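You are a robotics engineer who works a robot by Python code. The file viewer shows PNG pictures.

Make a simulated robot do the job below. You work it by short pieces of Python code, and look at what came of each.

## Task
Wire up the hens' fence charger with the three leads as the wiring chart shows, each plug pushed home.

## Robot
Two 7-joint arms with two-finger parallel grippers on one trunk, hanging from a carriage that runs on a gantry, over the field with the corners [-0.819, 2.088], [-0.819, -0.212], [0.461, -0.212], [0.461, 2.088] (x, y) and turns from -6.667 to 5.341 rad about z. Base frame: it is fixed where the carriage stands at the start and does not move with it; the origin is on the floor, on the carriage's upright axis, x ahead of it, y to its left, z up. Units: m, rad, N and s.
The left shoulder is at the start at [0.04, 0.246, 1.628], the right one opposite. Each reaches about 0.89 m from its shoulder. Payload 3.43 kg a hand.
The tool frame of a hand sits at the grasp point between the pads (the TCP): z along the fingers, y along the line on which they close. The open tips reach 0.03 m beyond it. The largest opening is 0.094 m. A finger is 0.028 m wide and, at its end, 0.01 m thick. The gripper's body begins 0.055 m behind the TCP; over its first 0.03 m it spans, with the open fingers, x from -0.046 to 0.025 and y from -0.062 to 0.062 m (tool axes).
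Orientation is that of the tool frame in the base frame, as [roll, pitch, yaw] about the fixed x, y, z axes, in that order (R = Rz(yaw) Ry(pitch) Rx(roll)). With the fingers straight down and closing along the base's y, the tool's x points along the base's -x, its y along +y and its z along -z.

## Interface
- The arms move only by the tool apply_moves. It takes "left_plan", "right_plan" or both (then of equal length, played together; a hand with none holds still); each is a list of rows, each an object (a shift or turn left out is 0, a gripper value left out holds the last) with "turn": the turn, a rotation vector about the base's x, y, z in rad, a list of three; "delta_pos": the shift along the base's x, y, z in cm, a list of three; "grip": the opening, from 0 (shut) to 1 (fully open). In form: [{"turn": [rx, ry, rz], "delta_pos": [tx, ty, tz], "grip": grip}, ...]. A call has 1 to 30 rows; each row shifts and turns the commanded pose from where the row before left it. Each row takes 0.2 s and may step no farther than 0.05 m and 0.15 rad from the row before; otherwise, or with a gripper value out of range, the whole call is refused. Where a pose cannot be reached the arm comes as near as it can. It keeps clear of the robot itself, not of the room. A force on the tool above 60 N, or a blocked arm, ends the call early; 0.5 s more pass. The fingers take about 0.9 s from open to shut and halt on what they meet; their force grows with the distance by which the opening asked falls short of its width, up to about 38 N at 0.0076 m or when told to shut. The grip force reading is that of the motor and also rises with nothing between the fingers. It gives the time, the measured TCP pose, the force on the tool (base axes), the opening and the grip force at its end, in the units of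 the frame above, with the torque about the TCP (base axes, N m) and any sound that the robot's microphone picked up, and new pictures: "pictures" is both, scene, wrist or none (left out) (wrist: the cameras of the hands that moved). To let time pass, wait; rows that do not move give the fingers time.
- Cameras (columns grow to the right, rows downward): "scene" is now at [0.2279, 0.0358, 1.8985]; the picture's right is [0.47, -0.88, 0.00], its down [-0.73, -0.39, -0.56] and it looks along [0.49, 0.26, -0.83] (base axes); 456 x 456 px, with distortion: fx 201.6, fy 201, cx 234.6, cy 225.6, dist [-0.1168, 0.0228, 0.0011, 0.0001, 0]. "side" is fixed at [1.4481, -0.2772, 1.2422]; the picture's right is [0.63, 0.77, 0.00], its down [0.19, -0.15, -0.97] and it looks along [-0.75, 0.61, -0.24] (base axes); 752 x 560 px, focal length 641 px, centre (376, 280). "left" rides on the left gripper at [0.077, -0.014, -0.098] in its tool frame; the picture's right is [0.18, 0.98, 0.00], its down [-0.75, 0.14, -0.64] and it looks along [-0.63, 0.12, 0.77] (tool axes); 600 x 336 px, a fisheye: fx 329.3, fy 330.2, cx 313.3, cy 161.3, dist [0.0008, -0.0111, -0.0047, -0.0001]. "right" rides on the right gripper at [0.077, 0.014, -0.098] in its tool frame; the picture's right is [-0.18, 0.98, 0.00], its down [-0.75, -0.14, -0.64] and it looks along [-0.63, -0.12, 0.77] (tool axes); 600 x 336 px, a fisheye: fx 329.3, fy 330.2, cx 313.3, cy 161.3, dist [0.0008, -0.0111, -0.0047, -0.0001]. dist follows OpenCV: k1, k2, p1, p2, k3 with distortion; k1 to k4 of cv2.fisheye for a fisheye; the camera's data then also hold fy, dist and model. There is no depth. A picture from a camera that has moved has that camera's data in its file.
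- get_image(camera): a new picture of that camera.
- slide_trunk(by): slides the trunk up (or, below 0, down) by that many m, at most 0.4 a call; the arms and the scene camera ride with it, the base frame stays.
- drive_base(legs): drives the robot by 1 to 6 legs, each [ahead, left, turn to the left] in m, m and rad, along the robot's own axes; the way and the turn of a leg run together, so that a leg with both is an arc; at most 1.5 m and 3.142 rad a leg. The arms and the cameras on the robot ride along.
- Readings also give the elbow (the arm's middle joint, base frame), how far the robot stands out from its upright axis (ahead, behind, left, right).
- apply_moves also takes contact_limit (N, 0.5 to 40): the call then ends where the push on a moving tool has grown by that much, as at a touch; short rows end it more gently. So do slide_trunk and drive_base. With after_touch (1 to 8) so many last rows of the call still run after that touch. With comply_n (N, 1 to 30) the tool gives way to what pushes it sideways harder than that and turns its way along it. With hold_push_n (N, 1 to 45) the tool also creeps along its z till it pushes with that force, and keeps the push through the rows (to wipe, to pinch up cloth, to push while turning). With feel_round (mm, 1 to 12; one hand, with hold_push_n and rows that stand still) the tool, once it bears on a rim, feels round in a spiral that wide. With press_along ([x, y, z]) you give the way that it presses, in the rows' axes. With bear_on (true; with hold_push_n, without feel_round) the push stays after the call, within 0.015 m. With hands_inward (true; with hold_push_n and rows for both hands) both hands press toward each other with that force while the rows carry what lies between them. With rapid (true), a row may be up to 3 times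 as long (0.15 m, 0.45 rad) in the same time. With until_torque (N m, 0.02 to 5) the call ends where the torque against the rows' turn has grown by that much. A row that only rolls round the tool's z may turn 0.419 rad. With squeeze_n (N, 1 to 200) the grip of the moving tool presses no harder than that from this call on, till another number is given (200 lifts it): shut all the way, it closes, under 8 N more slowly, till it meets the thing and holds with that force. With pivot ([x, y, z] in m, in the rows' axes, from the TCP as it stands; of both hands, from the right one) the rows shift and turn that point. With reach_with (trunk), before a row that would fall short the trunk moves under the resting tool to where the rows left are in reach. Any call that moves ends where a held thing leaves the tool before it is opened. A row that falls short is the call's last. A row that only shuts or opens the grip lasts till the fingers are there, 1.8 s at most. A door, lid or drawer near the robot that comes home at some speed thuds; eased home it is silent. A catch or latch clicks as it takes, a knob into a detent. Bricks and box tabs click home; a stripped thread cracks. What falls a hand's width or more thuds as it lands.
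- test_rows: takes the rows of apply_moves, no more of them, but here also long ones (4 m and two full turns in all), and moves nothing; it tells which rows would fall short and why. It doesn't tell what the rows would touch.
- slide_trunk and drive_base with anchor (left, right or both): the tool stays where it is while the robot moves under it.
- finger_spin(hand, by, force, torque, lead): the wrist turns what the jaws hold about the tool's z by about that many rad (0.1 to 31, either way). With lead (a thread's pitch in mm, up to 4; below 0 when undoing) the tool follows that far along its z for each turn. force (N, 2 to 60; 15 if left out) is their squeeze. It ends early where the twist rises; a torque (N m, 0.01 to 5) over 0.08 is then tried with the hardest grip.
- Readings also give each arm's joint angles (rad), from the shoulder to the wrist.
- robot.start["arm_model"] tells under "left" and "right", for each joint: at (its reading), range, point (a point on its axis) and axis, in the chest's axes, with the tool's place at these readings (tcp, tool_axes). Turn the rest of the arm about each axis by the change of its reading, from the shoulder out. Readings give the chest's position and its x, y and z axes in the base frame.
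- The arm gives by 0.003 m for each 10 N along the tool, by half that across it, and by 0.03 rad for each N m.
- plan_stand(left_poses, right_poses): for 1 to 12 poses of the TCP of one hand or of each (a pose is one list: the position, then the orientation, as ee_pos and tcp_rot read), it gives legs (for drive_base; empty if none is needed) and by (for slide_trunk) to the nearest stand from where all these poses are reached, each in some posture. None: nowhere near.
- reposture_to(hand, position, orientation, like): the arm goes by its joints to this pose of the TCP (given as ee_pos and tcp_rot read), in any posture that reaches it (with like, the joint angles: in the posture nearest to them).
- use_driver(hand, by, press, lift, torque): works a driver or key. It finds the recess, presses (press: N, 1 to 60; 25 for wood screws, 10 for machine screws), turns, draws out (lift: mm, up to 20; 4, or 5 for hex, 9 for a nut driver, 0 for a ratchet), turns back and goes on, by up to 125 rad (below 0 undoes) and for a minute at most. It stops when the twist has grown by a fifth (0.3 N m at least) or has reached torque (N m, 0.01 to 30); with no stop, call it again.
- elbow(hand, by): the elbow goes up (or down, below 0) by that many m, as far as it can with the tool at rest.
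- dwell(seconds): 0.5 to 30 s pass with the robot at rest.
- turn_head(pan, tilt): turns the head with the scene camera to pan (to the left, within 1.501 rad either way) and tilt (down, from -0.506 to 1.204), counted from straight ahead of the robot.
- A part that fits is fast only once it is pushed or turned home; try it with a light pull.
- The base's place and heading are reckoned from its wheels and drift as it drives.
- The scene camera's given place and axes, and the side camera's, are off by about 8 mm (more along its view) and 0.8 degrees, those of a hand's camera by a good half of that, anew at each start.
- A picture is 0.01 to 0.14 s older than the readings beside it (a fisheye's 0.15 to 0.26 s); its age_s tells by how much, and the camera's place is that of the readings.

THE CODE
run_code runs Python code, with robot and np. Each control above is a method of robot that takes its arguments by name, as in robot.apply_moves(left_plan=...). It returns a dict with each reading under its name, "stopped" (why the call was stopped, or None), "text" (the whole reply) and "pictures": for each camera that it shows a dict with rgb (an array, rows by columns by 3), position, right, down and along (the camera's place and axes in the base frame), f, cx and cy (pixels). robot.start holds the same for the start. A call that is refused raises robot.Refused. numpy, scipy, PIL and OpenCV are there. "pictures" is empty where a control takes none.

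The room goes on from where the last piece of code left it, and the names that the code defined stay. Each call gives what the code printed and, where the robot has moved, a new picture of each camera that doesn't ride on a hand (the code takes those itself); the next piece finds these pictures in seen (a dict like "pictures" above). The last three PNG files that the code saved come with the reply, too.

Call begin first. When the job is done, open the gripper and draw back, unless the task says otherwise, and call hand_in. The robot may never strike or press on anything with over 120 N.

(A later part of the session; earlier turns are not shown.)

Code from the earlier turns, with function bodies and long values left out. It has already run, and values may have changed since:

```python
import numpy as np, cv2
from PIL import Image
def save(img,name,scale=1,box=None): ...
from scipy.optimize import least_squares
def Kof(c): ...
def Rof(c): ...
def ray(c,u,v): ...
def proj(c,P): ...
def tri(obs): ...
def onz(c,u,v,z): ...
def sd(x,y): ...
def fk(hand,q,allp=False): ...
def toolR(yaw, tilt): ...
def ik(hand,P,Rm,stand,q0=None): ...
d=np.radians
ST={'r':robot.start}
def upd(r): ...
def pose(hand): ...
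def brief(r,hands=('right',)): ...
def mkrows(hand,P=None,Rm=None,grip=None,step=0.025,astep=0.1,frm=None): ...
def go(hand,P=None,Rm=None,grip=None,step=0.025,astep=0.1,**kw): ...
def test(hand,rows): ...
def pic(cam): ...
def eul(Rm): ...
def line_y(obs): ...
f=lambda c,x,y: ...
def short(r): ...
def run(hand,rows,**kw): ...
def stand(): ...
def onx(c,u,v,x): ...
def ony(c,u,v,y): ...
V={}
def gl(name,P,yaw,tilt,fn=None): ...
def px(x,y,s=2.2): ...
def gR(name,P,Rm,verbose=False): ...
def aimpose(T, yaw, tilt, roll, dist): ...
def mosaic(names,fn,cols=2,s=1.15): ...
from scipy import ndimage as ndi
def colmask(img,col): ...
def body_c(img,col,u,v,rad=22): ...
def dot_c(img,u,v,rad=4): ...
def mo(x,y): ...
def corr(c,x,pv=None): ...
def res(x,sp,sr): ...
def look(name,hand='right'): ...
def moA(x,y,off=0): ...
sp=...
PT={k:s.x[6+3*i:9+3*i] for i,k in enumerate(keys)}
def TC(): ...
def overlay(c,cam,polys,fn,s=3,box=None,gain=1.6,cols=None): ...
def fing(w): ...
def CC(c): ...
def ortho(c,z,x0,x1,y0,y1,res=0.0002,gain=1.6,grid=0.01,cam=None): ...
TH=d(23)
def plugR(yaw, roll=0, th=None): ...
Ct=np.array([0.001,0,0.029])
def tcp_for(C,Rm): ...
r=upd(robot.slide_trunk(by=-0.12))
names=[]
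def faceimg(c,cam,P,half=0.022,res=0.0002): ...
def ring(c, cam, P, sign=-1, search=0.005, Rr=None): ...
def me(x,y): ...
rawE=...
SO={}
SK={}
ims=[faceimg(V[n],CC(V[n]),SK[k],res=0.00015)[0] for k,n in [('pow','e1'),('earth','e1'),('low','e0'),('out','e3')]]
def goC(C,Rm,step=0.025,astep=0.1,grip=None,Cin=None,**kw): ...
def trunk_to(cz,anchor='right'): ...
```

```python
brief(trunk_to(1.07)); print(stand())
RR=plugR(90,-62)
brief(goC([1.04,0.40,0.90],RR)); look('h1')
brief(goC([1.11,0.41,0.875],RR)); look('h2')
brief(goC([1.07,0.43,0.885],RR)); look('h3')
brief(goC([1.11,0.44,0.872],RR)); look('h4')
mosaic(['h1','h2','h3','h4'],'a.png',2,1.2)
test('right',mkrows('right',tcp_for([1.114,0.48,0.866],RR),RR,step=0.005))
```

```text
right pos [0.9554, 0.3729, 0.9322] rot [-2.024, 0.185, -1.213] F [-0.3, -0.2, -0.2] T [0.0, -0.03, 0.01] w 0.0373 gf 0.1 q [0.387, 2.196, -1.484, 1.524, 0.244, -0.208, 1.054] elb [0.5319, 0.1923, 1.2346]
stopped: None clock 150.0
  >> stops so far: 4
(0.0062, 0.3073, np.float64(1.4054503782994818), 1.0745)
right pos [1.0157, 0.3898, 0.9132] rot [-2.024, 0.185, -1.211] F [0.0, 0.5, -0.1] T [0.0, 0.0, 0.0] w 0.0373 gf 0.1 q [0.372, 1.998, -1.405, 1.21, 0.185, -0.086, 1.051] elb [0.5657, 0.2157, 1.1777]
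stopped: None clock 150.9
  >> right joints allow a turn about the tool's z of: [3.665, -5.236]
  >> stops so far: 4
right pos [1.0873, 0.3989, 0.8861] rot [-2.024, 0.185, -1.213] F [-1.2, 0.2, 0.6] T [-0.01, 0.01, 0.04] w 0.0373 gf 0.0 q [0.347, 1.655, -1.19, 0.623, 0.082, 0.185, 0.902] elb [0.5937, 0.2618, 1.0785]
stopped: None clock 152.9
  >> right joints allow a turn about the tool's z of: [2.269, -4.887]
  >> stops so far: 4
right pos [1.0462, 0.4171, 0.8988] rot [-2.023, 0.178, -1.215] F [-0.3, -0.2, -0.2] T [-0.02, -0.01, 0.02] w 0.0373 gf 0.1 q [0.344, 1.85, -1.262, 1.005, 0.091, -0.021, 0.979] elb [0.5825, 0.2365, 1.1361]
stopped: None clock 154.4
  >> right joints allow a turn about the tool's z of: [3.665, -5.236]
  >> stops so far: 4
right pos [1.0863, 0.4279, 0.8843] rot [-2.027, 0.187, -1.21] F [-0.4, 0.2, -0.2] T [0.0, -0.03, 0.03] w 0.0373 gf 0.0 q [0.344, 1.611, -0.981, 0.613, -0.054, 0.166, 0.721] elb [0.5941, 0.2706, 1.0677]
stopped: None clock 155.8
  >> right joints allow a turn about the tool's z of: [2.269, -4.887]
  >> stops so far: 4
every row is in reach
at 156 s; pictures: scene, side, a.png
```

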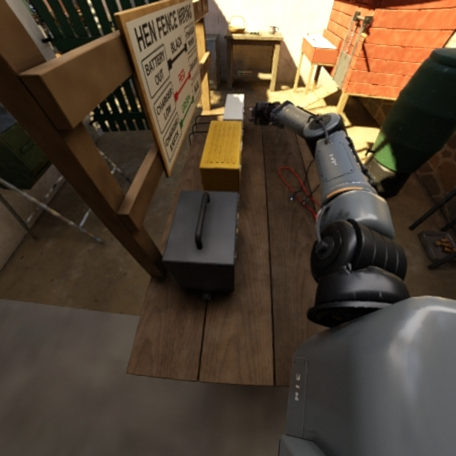

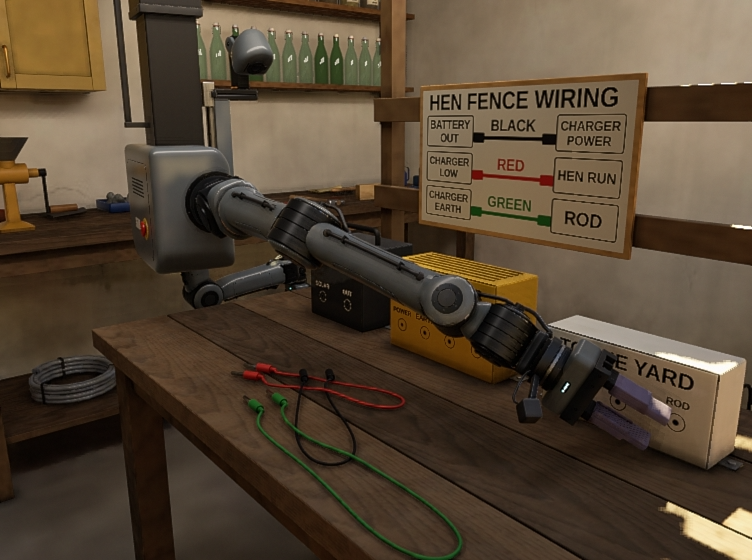

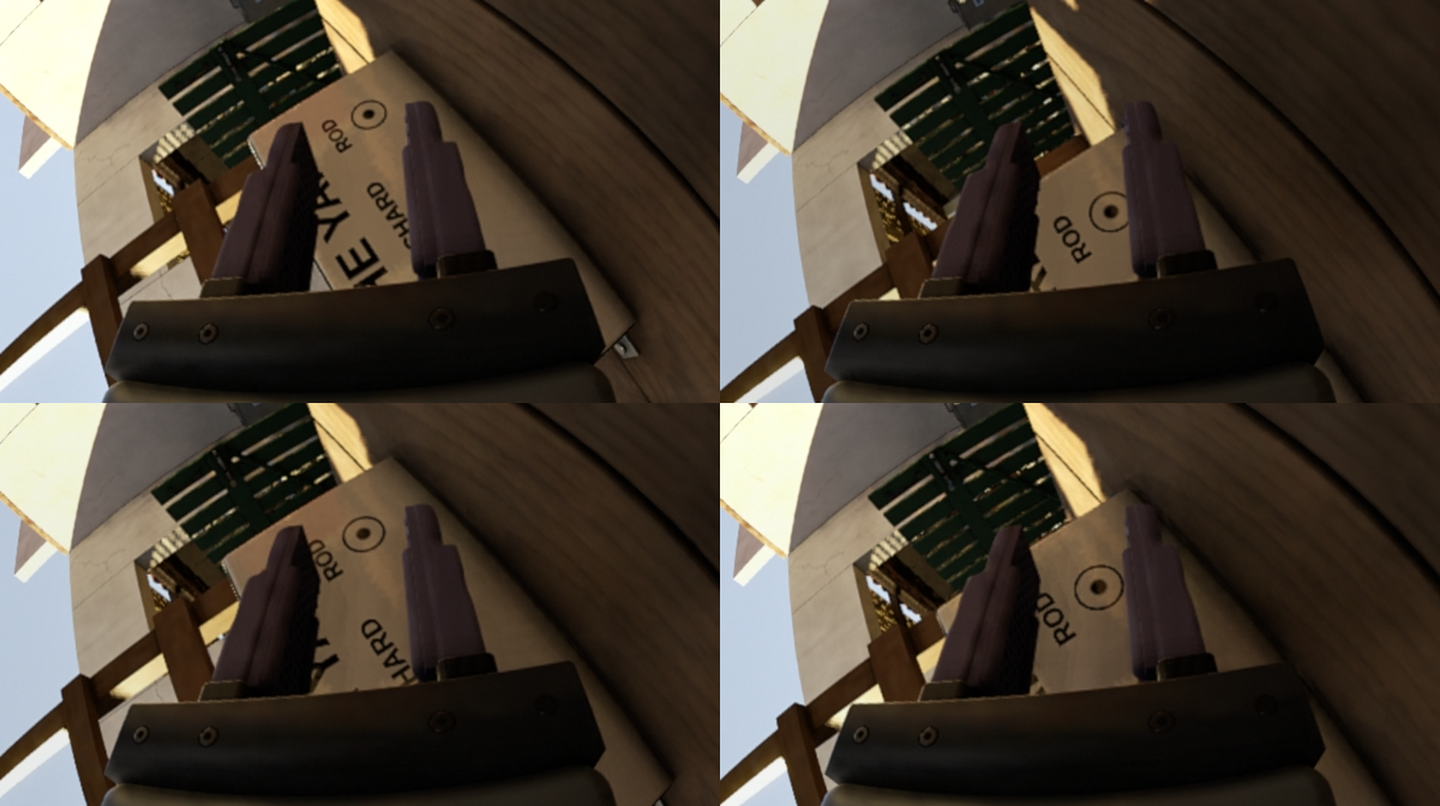

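```python
ob=[]
for n in ['h0','h1','h2','h3','h4']:
    cam=CC(V[n]); Q,rr,scv=ring(V[n],cam,[1.11,0.484,0.8687],-1,0.005); ob.append((n,*proj(cam,Q))); print(n,Q,rr,scv)
SK['rod'],e=tri([(CC(V[n]),u,v) for n,u,v in ob]); print(SK['rod'],e)
for k in SK: 
    print(k,SK[k])
SK={'out':np.array([0.4148,0.484,0.8687]),'pow':np.array([0.5882,0.484,0.8687]),'earth':np.array([0.6497,0.484,0.8687]),'low':np.array([0.7115,0.484,0.8687]),'high':np.array([0.7732,0.484,0.8687]),'hen':np.array([0.9505,0.484,0.8685]),'rod':SK['rod']}
brief(goC([0.98,0.38,0.92],RR))
trunk_to(1.2); goC([0.88,0.34,0.95],plugR(90,-35)); trunk_to(1.37)
goC([0.76,0.26,0.93],plugR(130,0)); brief(goC([0.66,0.17,0.89],plugR(178,0)))
c=look('g_a'); save(c,'a.png',2)
S1=pic('side')
```

```text
h0 [1.1113 0.484  0.8696] 0.011498873703456858 0.46453247833381134
h1 [1.1115 0.484  0.8691] 0.011500373329535095 0.6671410529819524
h2 [1.1115 0.484  0.8693] 0.011538010397023454 0.6482130775350832
h3 [1.1113 0.484  0.8697] 0.011501235205146862 0.8355437299484939
h4 [1.1118 0.484  0.8693] 0.011579646413981046 0.9119501528048629
[1.1119 0.4846 0.8692] [0.0001 0.0003 0.0001 0.0003 0.0002]
pow [0.5884 0.4834 0.8691]
earth [0.6496 0.4837 0.8687]
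low [0.7119 0.4843 0.8685]
high [0.7729 0.4827 0.8689]
out [0.4148 0.4845 0.8686]
hen [0.9508 0.4845 0.8682]
rod [1.1119 0.4846 0.8692]
right pos [0.9551, 0.3704, 0.9333] rot [-2.025, 0.187, -1.211] F [0.0, -0.1, -0.3] T [0.01, -0.01, 0.0] w 0.0373 gf 0.0 q [0.337, 2.208, -1.478, 1.527, 0.271, -0.208, 1.089] elb [0.5329, 0.2059, 1.2389]
stopped: None clock 158.3
  >> right joints allow a turn about the tool's z of: [3.491, -5.061]
  >> stops so far: 4
right pos [0.669, 0.1697, 0.9169] rot [3.14, 0.398, -0.037] F [0.0, -0.8, -0.1] T [-0.01, 0.0, -0.01] w 0.0373 gf 0.0 q [-0.29, 1.77, -1.56, 1.381, 0.293, 0.77, -0.021] elb [0.5929, 0.2601, 1.4059]
stopped: None clock 170.2
  >> right joints allow a turn about the tool's z of: [4.014, -3.142]
  >> stops so far: 4
at 171 s; pictures: scene, side, a.png
```

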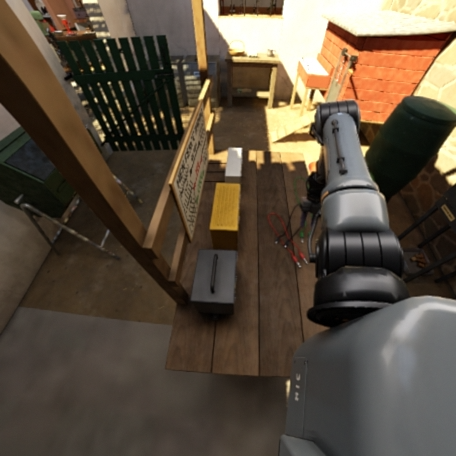

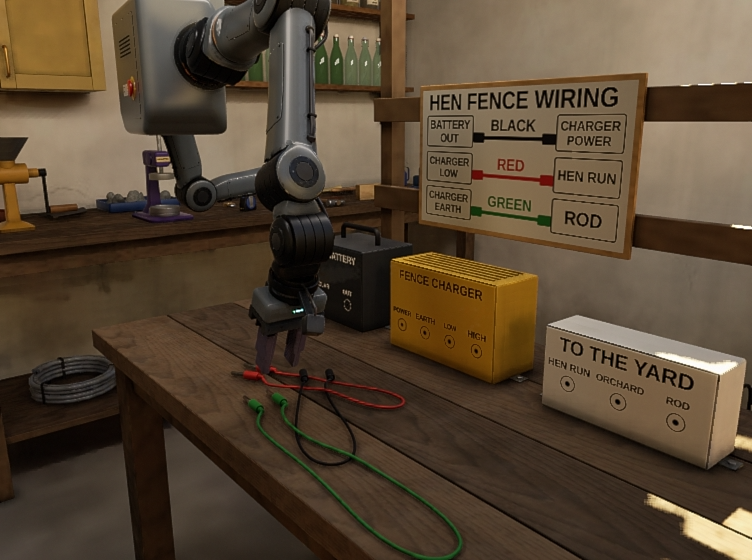

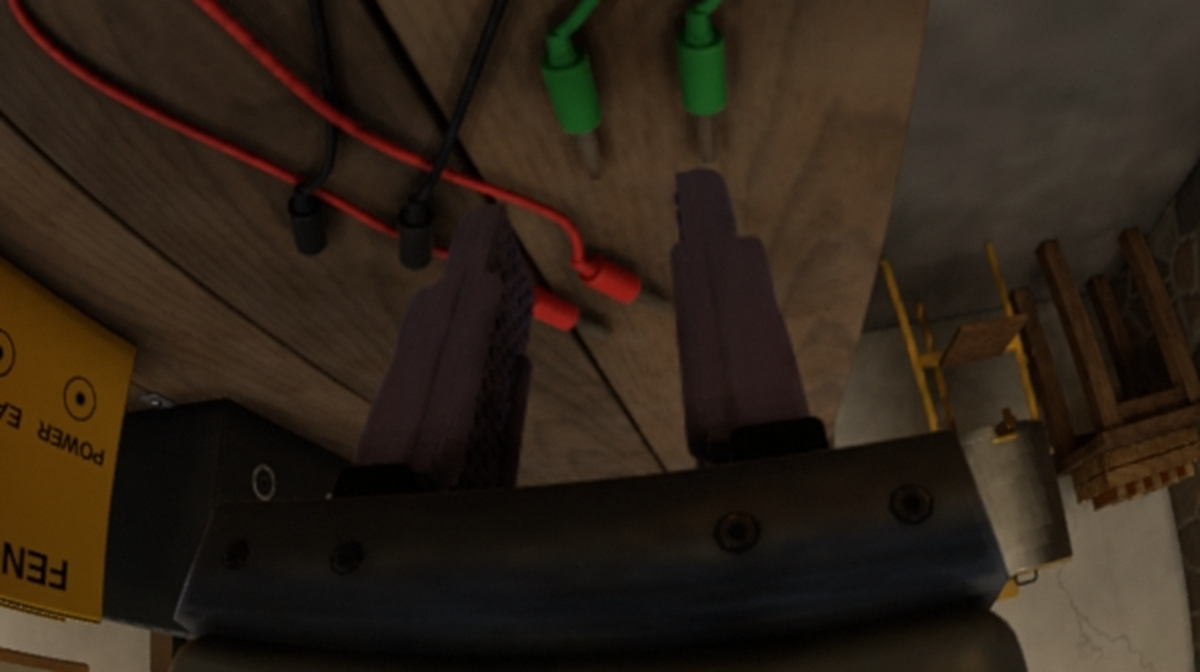

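```python
GEO={'j':dict(r=0.007,pr=0.003175,pl=0.030),'b':dict(r=0.006,pr=0.00275,pl=0.0095)}
def plugpolys(C,a,kind,campos):
    g=GEO[kind];C=np.array(C,float);a=np.array(a,float);a=a/np.linalg.norm(a)
    v=C-campos; s_=np.cross(a,v); s_/=np.linalg.norm(s_); t=np.cross(a,s_)
    an=np.linspace(0,2*np.pi,25); out=[]
    for (z0,z1,r) in [(-0.013,0.013,g['r']),(0.013,0.013+g['pl'],g['pr']),(-0.022,-0.013,0.003)]:
        for z in ((z0,z1) if r==g['r'] else ((z1,) if z1>0 else (z0,))):
            out.append(C+a*z+r*(np.outer(np.cos(an),s_)+np.outer(np.sin(an),t)))
        for sg in(-1,1): out.append(np.array([C+a*z0+sg*r*s_,C+a*z1+sg*r*s_]))
    return out
def showplug(c,cam,C,a,kind,fn=None,s=8,half=50,extra=[],both=True,gain=1.8):
    u,v=proj(cam,np.array(C)+np.array(a)*0.008); H,W=c['rgb'].shape[:2]
    u=np.clip(u,half,W-half);v=np.clip(v,half,H-half); box=(int(u)-half,int(v)-half,int(u)+half,int(v)+half)
    pl=plugpolys(C,a,kind,np.array(cam['position']))
    im=overlay(c,cam,pl+extra,None,s,box,gain,cols=[(0,255,255)]*len(pl)+[(255,0,255)]*len(extra))
    if both: im=np.hstack([overlay(c,cam,[],None,s,box,gain),im])
    if fn: Image.fromarray(im).save(fn)
    return im
def adir(yaw,pitch=0): return np.array([np.cos(d(yaw))*np.cos(d(pitch)),np.sin(d(yaw))*np.cos(d(pitch)),np.sin(d(pitch))])
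gR('g_b',[0.625,0.175,0.895],toolR(d(178),d(-12)))
C=[0.6489,0.1786,0.827];a=adir(177.5)
save(np.vstack([showplug(V[n],CC(V[n]),C,a,'j',s=5,half=60) for n in('g_a','g_b')]),'a.png')
# side camera fit
S0=robot.start['pictures']['side']; so=[]
for k,p in dict(pow=sd(336,373),earth=sd(404,398),low=sd(478,425),high=sd(559,453),hen=sd(832,551),rod=sd(1157,667)).items():
    so.append((SK[k],dot_c(S0['rgb'],p[1],p[2],3)))
for k,p in dict(g1c=(254,405),g2c=(279,399),r1c=(252,376),r2c=(265,368)).items(): so.append((PT[k],p))
wt=np.array([0.2]*6+[1.0]*4)
fs=least_squares(lambda x:np.r_[np.concatenate([(proj(corr(S0,x),P)-uv)/w for (P,uv),w in zip(so,wt)]),x[:3]/0.008,x[3:]/0.014],np.zeros(6),x_scale=0.001)
print(fs.x,(fs.fun[:20].reshape(-1,2)*wt[:,None]).round(2)); SCAM=corr(S0,fs.x)
```

```text
[-0.0051 -0.002  -0.0049  0.0001  0.002   0.0031] [[ 0.18  0.  ]
 [ 0.14 -0.02]
 [-0.08 -0.03]
 [-0.24 -0.04]
 [-0.45  0.21]
 [ 0.34 -0.1 ]
 [ 1.98  0.57]
 [ 0.41 -0.1 ]
 [ 0.18 -0.9 ]
 [-0.34 -0.33]]
at 173 s; pictures: scene, side, a.png
```

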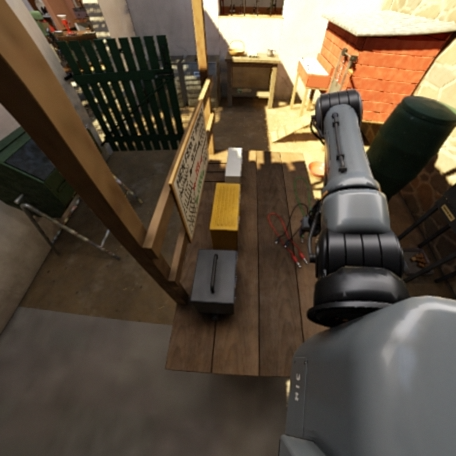

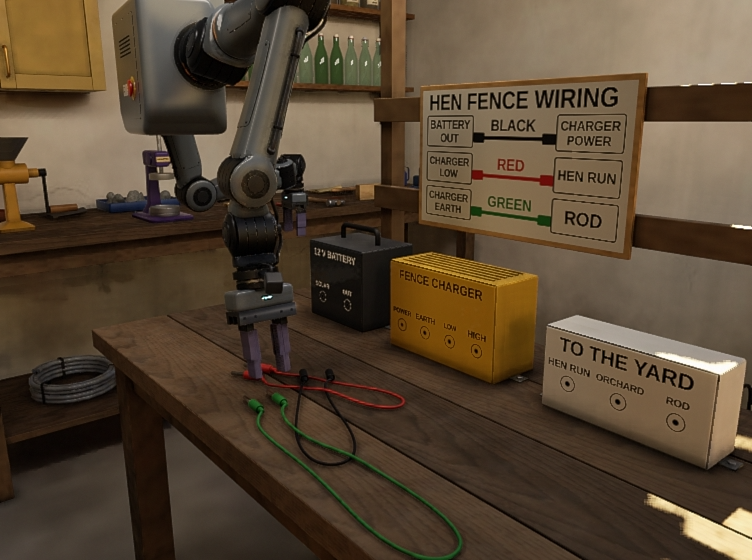

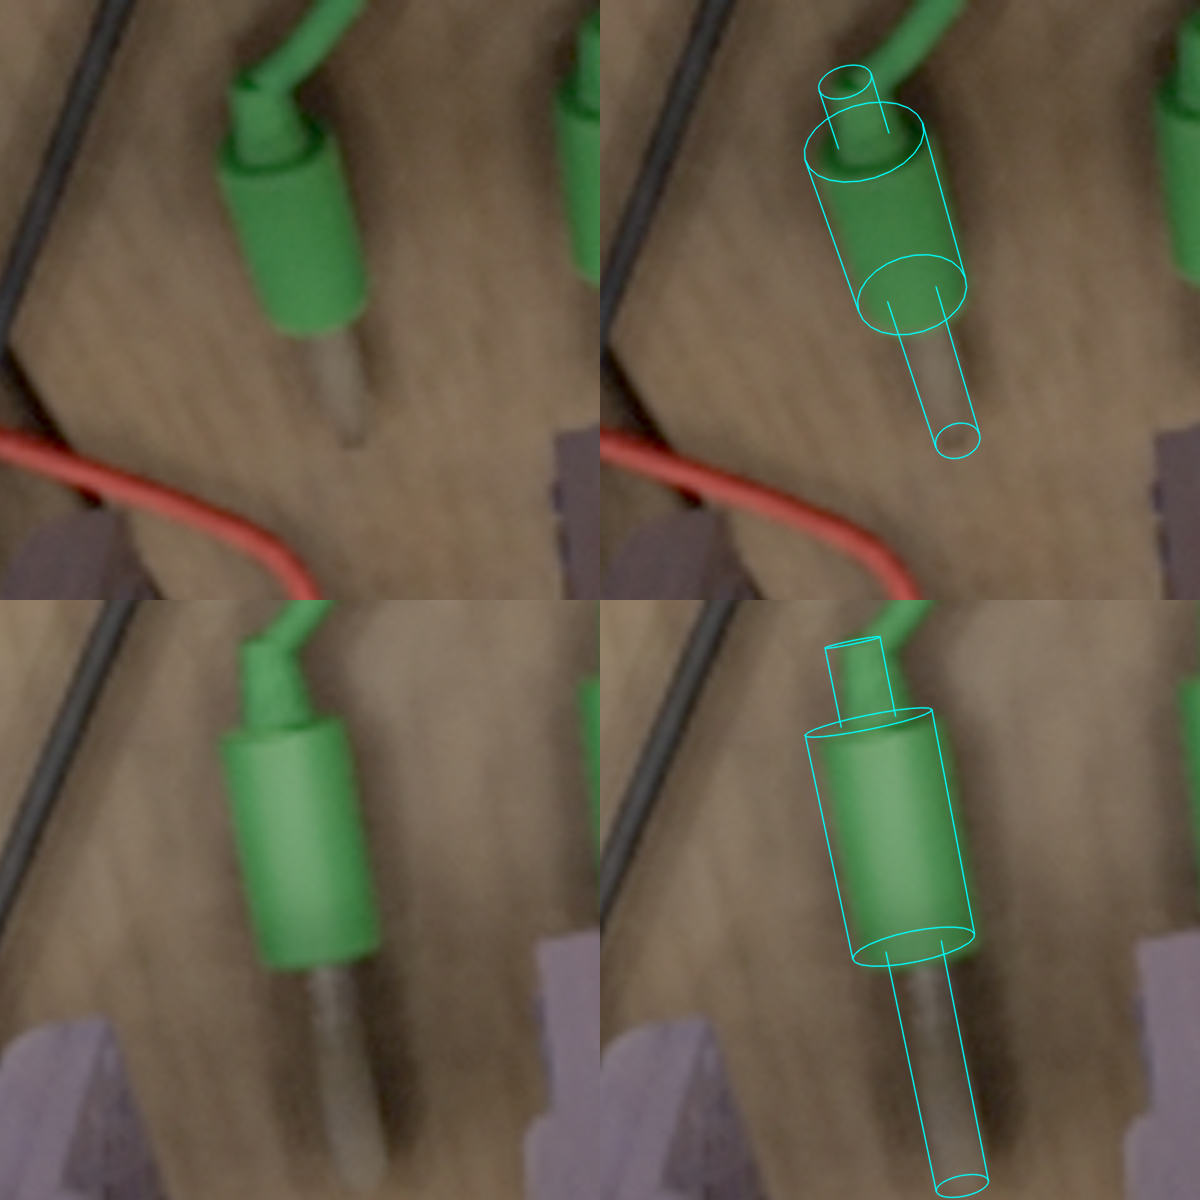

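```python
a_t=np.array([-np.cos(TH),0,np.sin(TH)]);u_t=np.array([-np.sin(TH),0,-np.cos(TH)]);Lc=np.array([0.014,0,0.03])
def Cgrasp(h,margin=0.0015): return Lc+a_t*(0.028*np.cos(TH)+margin-0.013)+u_t*h
Ct=Cgrasp(0.0065); print(Ct)
C=np.array([0.6486,0.1776,0.827]);yaw=176.5;Rm=plugR(yaw);a=adir(yaw)
goC(C+[0,0,0.05],Rm,grip=0.23)
r=goC(C+a*0.01+[0,0,0.018],Rm); brief(r)
c=look('g_c'); showplug(c,CC(c),C,a,'j','a.png',s=6,half=55)
def lowc(): p,Rm=pose('right'); return p+Rm@Lc
print(lowc())
```

```text
[-0.0017  0.      0.0296]
right pos [0.6514, 0.1777, 0.8715] rot [-3.14, 0.403, -0.062] F [0.8, 0.1, -0.4] T [-0.01, 0.03, -0.01] w 0.0213 gf 0.2 q [-0.281, 1.669, -1.517, 1.339, 0.229, 0.723, -0.028] elb [0.592, 0.252, 1.3717]
stopped: None clock 176.0
  >> right joints allow a turn about the tool's z of: [3.142, -2.967]
  >> stops so far: 4
[0.6524 0.1776 0.8386]
at 177 s; pictures: scene, side, a.png
```

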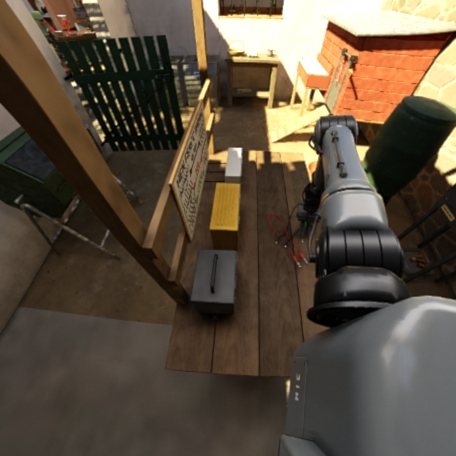

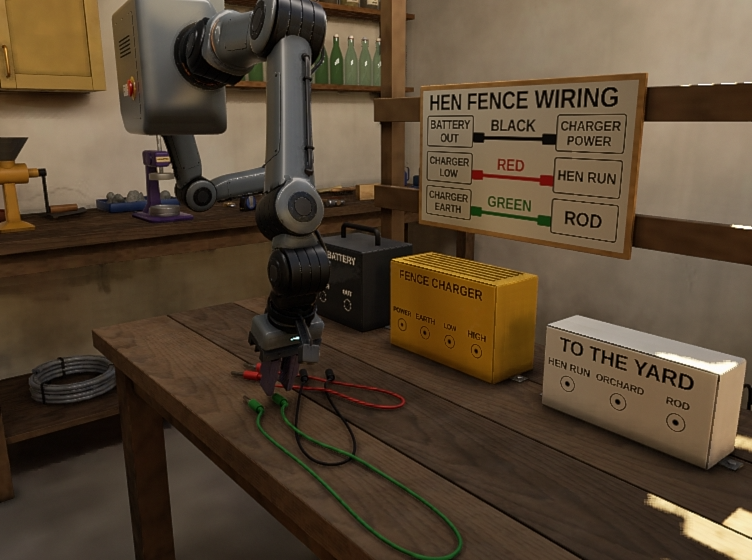

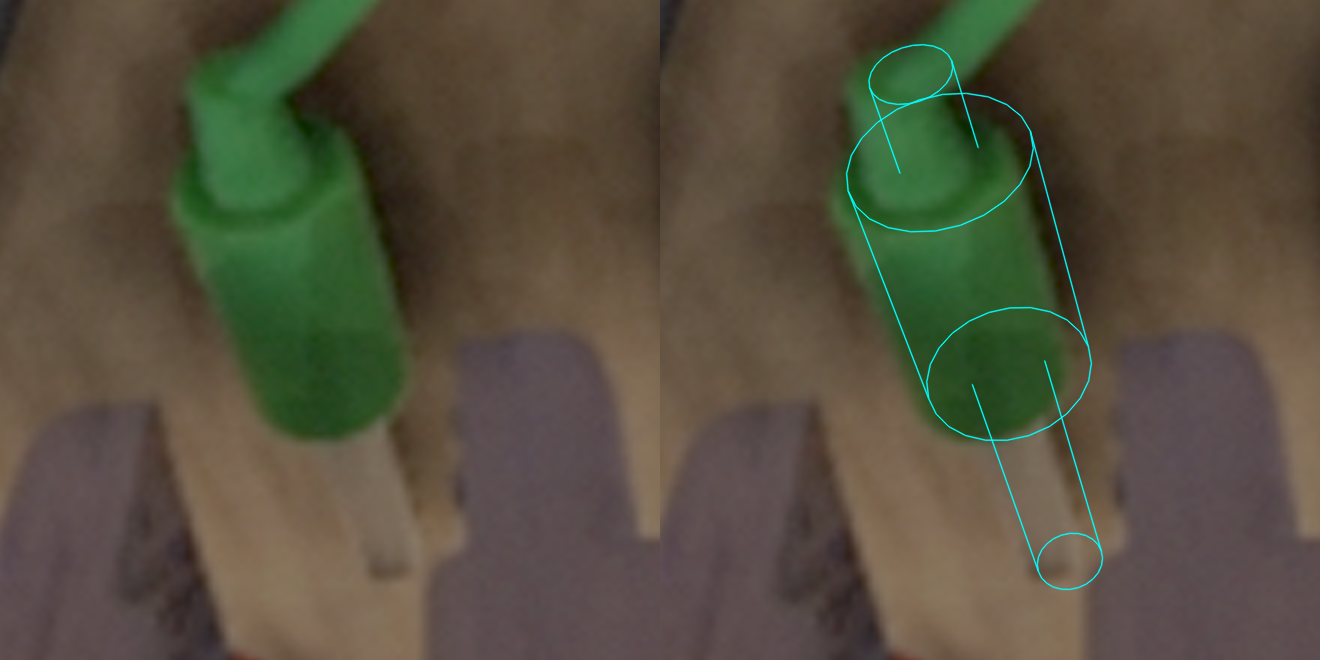

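```python
def rel(dp,n=None,step=0.004,turn=None,grip=None,tail=0,**kw):
    dp=np.array(dp,float); tr=np.zeros(3) if turn is None else np.array(turn,float)
    if n is None: n=int(max(1,np.ceil(np.linalg.norm(dp)/step),np.ceil(np.linalg.norm(tr)/0.05)))
    rows=[{'delta_pos':(dp/n*100).tolist(),'turn':(tr/n).tolist()} for i in range(n)]+[{} if False else {'delta_pos':[0,0,0]} for i in range(tail)]
    if grip is not None:
        for x in rows: x['grip']=grip
    return run('right',rows,**kw)
rel([0,0.0013,-0.008])
r=rel([0,0,-0.016],step=0.001,contact_limit=3); brief(r); print(lowc())
c=look('g_d'); brief(ST['r']); print(lowc())
def intool(C,a):
    p,Rm=pose('right'); return Rm.T@(np.array(C)-p),Rm.T@a
showplug(c,TC(),Cgrasp(0.007)-a_t*0.01,a_t,'j','a.png',s=6,half=55,extra=fing(ST['r']['right_gripper_width']))
```

```text
right pos [0.6518, 0.1779, 0.8536] rot [-3.14, 0.403, -0.062] F [-1.0, -0.4, 0.7] T [-0.02, -0.01, 0.0] w 0.0213 gf 0.0 q [-0.274, 1.614, -1.497, 1.283, 0.197, 0.726, -0.04] elb [0.5923, 0.2454, 1.3517]
stopped: stopped in row 14 (right hand): the force on the tool changed by as much as was asked; the commanded pose now lies on the row's line, as far along as the tool got clock 180.8
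  >> right joints allow a turn about the tool's z of: [2.967, -2.967]
  >> stops so far: 4
  >> stopped in row 14 (right hand): the force on the tool changed by as much as was asked; the commanded pose now lies on the row's line, as far along as the tool got
[0.6529 0.1779 0.8205]
right pos [0.6518, 0.1779, 0.8536] rot [-3.14, 0.403, -0.062] F [1.2, -0.6, 1.5] T [-0.01, -0.02, 0.01] w 0.0213 gf 0.0 q [-0.274, 1.614, -1.497, 1.283, 0.197, 0.726, -0.04] elb [0.5923, 0.2454, 1.3517]
stopped: None clock 181.4
  >> stops so far: 4
[0.6529 0.1779 0.8205]
at 181 s; pictures: scene, side, a.png
```

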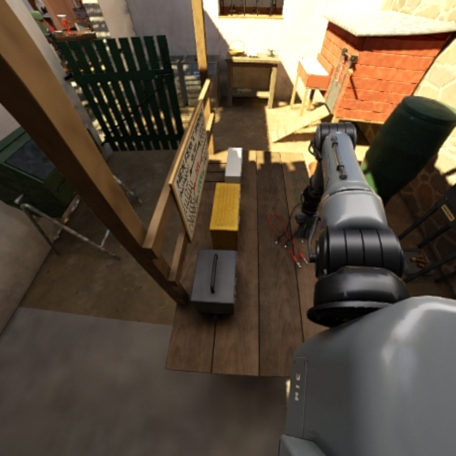

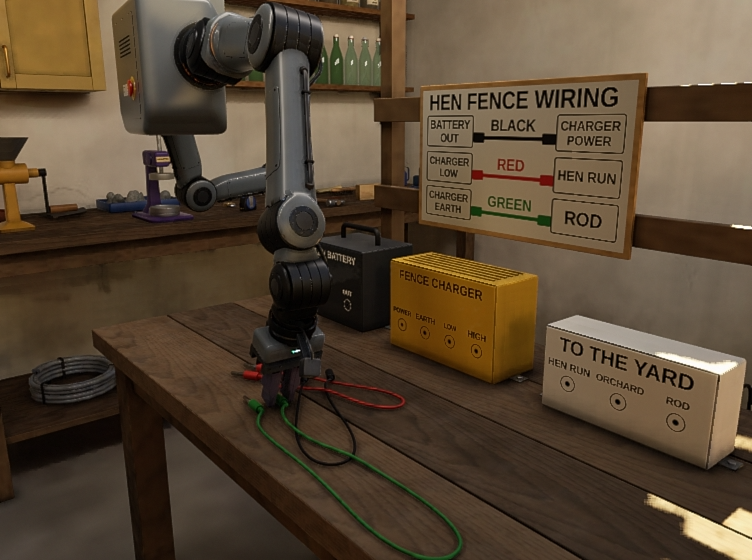

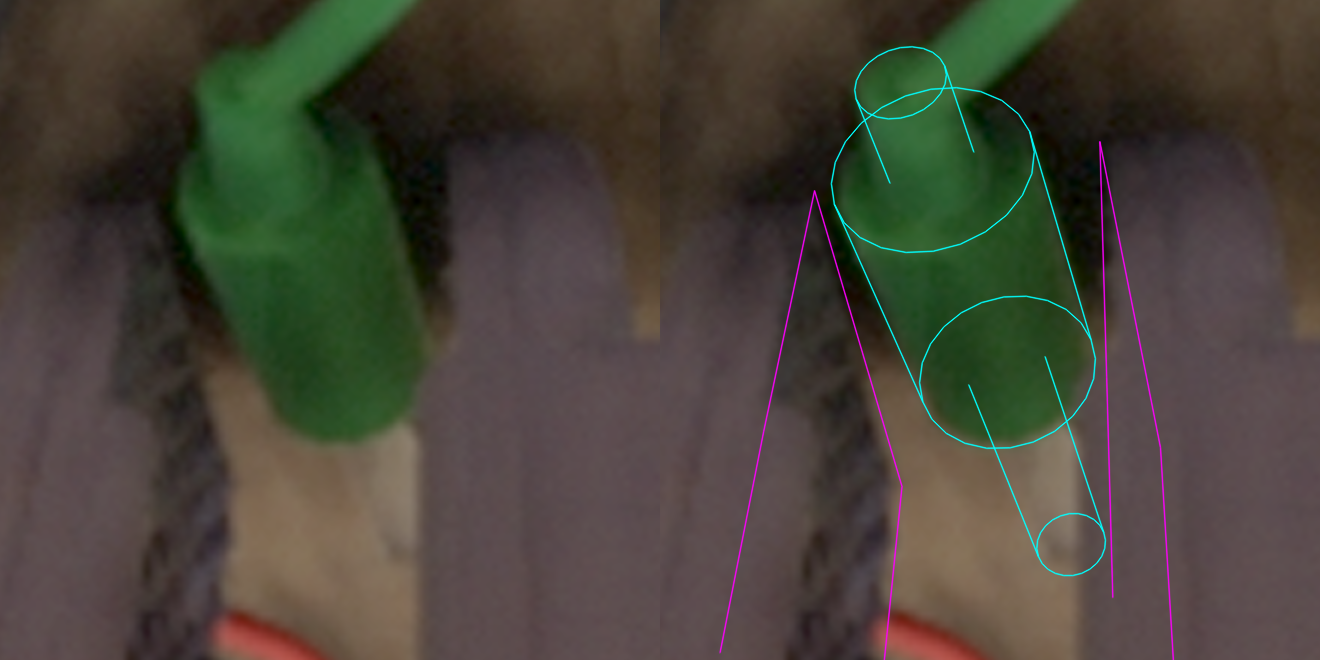

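```python
rel([0,0,0.0005]); r=rel(-a*0.0102,step=0.002); brief(r)
c1=look('g_e')
r=run('right',[{'grip':0.0}]); brief(r)
c2=look('g_f')
r=rel([0,0,0.04],step=0.005); brief(r)
c3=look('g_g'); w=ST['r']['right_gripper_width']
save(np.vstack([showplug(c,TC(),Ct,a_t,'j',s=5,half=50) for c in (c1,c2,c3)]),'a.png')
```

```text
right pos [0.6612, 0.1773, 0.8538] rot [-3.141, 0.41, -0.063] F [-3.7, 1.5, 6.3] T [-0.05, 0.17, -0.05] w 0.0212 gf 0.0 q [-0.272, 1.599, -1.496, 1.237, 0.199, 0.764, -0.033] elb [0.5889, 0.2445, 1.3494]
stopped: None clock 183.2
  >> right joints allow a turn about the tool's z of: [2.967, -2.967]
  >> stops so far: 4
right pos [0.6623, 0.1759, 0.8526] rot [-3.141, 0.399, -0.06] F [1.3, 0.7, 1.3] T [0.02, 0.02, 0.01] w 0.0125 gf 37.9 q [-0.274, 1.6, -1.499, 1.237, 0.206, 0.754, -0.031] elb [0.5905, 0.2456, 1.3512]
stopped: None clock 184.7
  >> right joints allow a turn about the tool's z of: [2.967, -2.967]
  >> stops so far: 4
right pos [0.662, 0.1758, 0.8943] rot [-3.14, 0.4, -0.063] F [-0.2, 0.9, 0.0] T [0.0, -0.02, -0.01] w 0.0125 gf 37.3 q [-0.288, 1.717, -1.532, 1.354, 0.267, 0.75, -0.003] elb [0.5903, 0.2551, 1.3883]
stopped: None clock 187.4
  >> right joints allow a turn about the tool's z of: [3.142, -3.142]
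  >> stops so far: 4
at 188 s; pictures: scene, side, a.png
```

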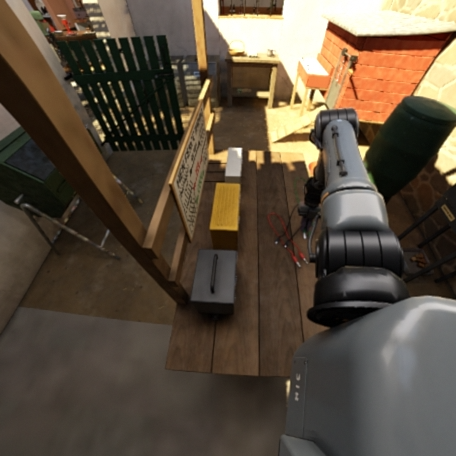

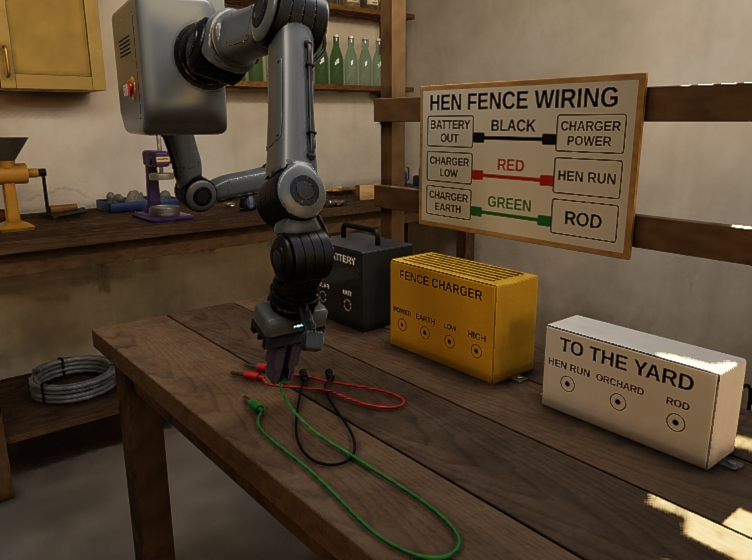

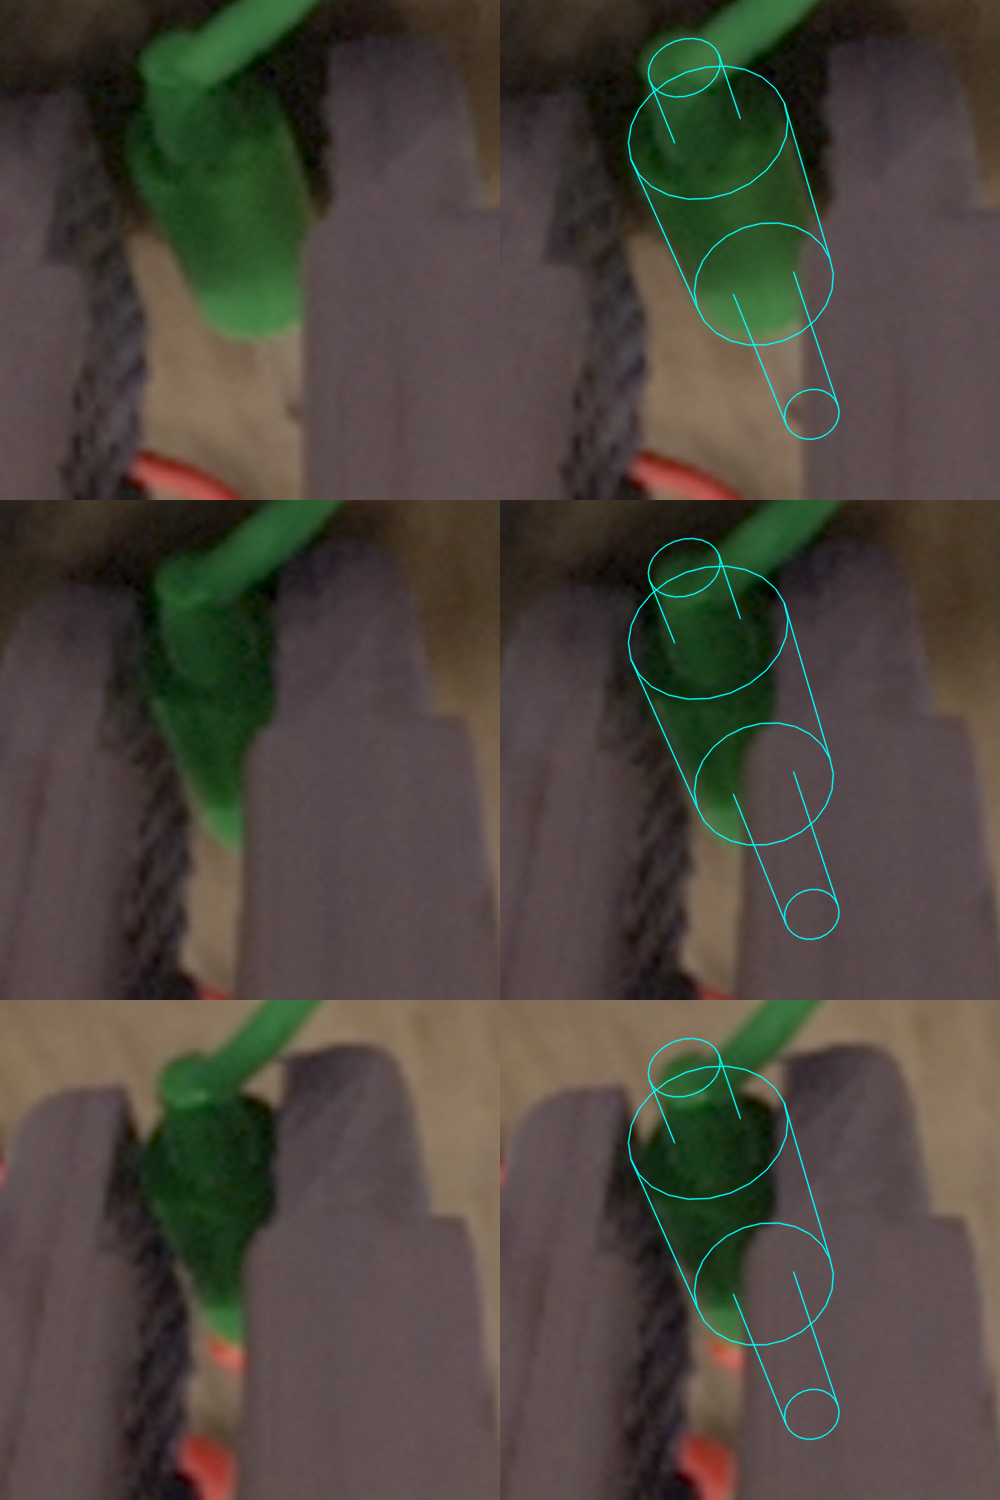

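```python
goC([0.68,0.19,0.90],plugR(176))
goC([0.80,0.27,0.92],plugR(125),astep=0.07)
brief(goC([0.90,0.32,0.92],plugR(90,-10),astep=0.07))
def inhand(Cin,ain):
    p,Rm=pose('right'); return p+Rm@Cin,Rm@ain
def sidepic(n=4):
    cs=[pic('side') for i in range(n)]; c=dict(cs[0]); c['rgb']=np.mean([x['rgb'] for x in cs],0); return c
c=look('g_h'); sp=sidepic(); 
C_,a_=inhand(Ct,a_t)
save(np.vstack([showplug(sp,SCAM,C_,a_,'j',s=10,half=32),showplug(c,TC(),Ct,a_t,'j',s=8,half=40)]),'a.png')
```

```text
Traceback (most recent call last):
  File "code34", line 4, in <module>
    brief(goC([0.90,0.32,0.92],plugR(90,-10),astep=0.07))
          ~~~^^^^^^^^^^^^^^^^^^^^^^^^^^^^^^^^^^^^^^^^^^^
  File "code27", line 6, in goC
    if 'every row' not in t: raise RuntimeError(t)
                             ^^^^^^^^^^^^^^^^^^^^^
RuntimeError: right hand would fall short: row 9 (row 9: joint 3 at its end (1 is at the shoulder); short by 0.011 m and 0.07 rad; another posture of the arm reaches the last pose; with reach_with the robot looks for a place from which the rows are in reach)
at 192 s; pictures: scene, side
```

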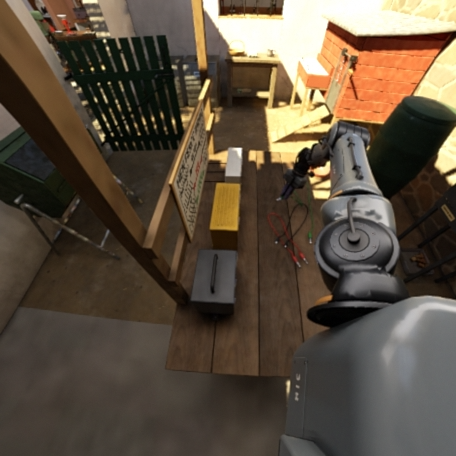

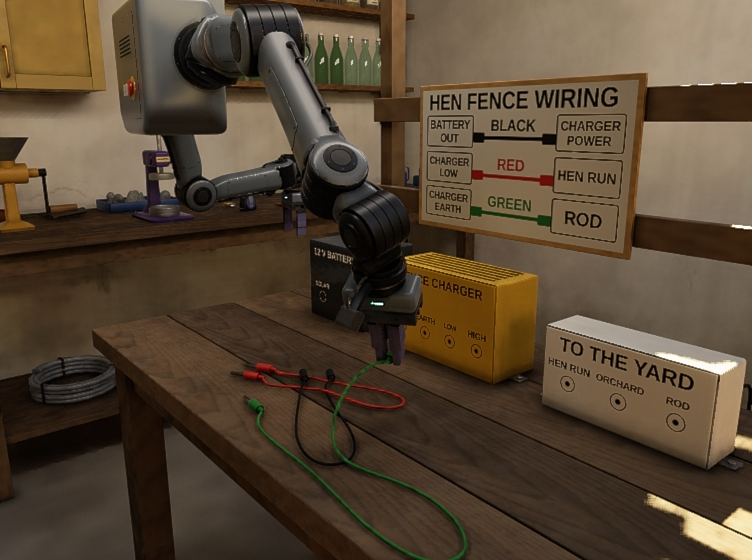

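```python
brief(ST['r'])
P,Rm=pose('right')
q,e,mg=ik('right',P,Rm,stand(),[0.1,1.75,-1.45,1.3,0.2,0.4,0.9]); print(q,e,mg)
for C,Rm2 in [([0.88,0.34,0.93],plugR(90,-35)),([0.85,0.32,0.93],plugR(90,-10))]:
    test('right',mkrows('right',tcp_for(C,Rm2),Rm2,astep=0.07))
```

```text
right pos [0.8106, 0.2605, 0.9465] rot [3.136, 0.404, -0.966] F [0.2, 0.0, 0.8] T [-0.01, 0.03, 0.01] w 0.0125 gf 37.6 q [1.093, 1.676, -2.581, 0.867, 0.353, 1.037, 1.004] elb [0.584, 0.2222, 1.3562]
stopped: None clock 191.9
  >> right joints allow a turn about the tool's z of: [2.618, -4.014]
  >> stops so far: 4
[-0.5392  1.4781 -1.2421  0.602   0.9744  0.9861  1.5443] 0.0003057022756856827 0.4916857665615134
every row is in reach
every row is in reach
at 192 s; pictures: scene, side
```

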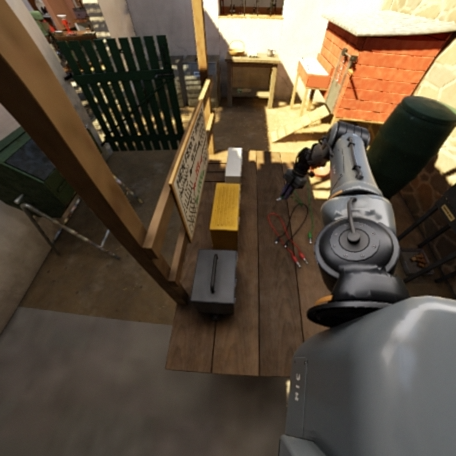

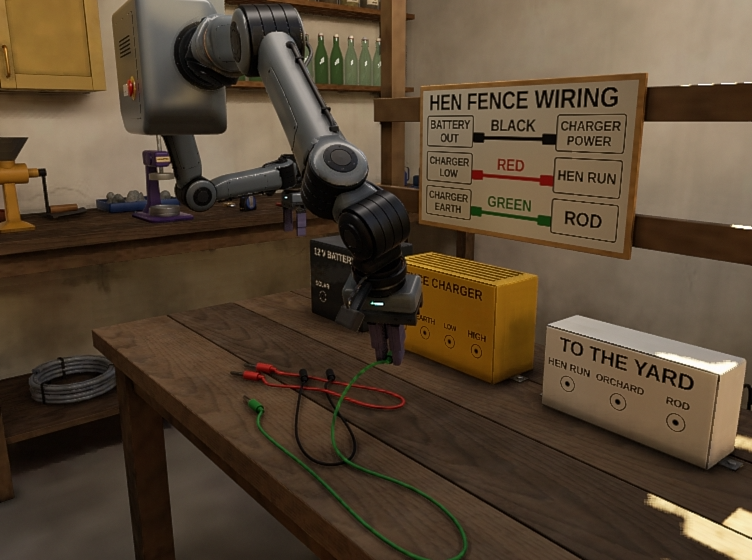

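```python
brief(goC([0.88,0.34,0.93],plugR(90,-35),astep=0.07))
def inhand(Cin,ain):
    p,Rm=pose('right'); return p+Rm@Cin,Rm@ain
def sidepic(n=4):
    cs=[pic('side') for i in range(n)]; c=dict(cs[0]); c['rgb']=np.mean([x['rgb'] for x in cs],0); return c
c=look('g_h'); sp=sidepic(); 
C_,a_=inhand(Ct,a_t)
def wf():
    p,Rm=pose('right'); return [p+np.array(f)@Rm.T for f in fing(ST['r']['right_gripper_width'])]
save(np.vstack([showplug(sp,SCAM,C_,a_,'j',s=10,half=32,extra=wf()),showplug(c,TC(),Ct,a_t,'j',s=8,half=40)]),'a.png')
```

```text
right pos [0.8645, 0.3279, 0.9516] rot [-2.488, 0.323, -1.333] F [0.5, -0.5, 0.1] T [0.0, 0.0, -0.01] w 0.0125 gf 38.1 q [0.838, 1.815, -2.15, 1.36, 0.316, -0.04, 1.136] elb [0.5774, 0.1984, 1.3962]
stopped: None clock 195.0
  >> right joints allow a turn about the tool's z of: [3.316, -4.363]
  >> stops so far: 4
at 196 s; pictures: scene, side, a.png
```

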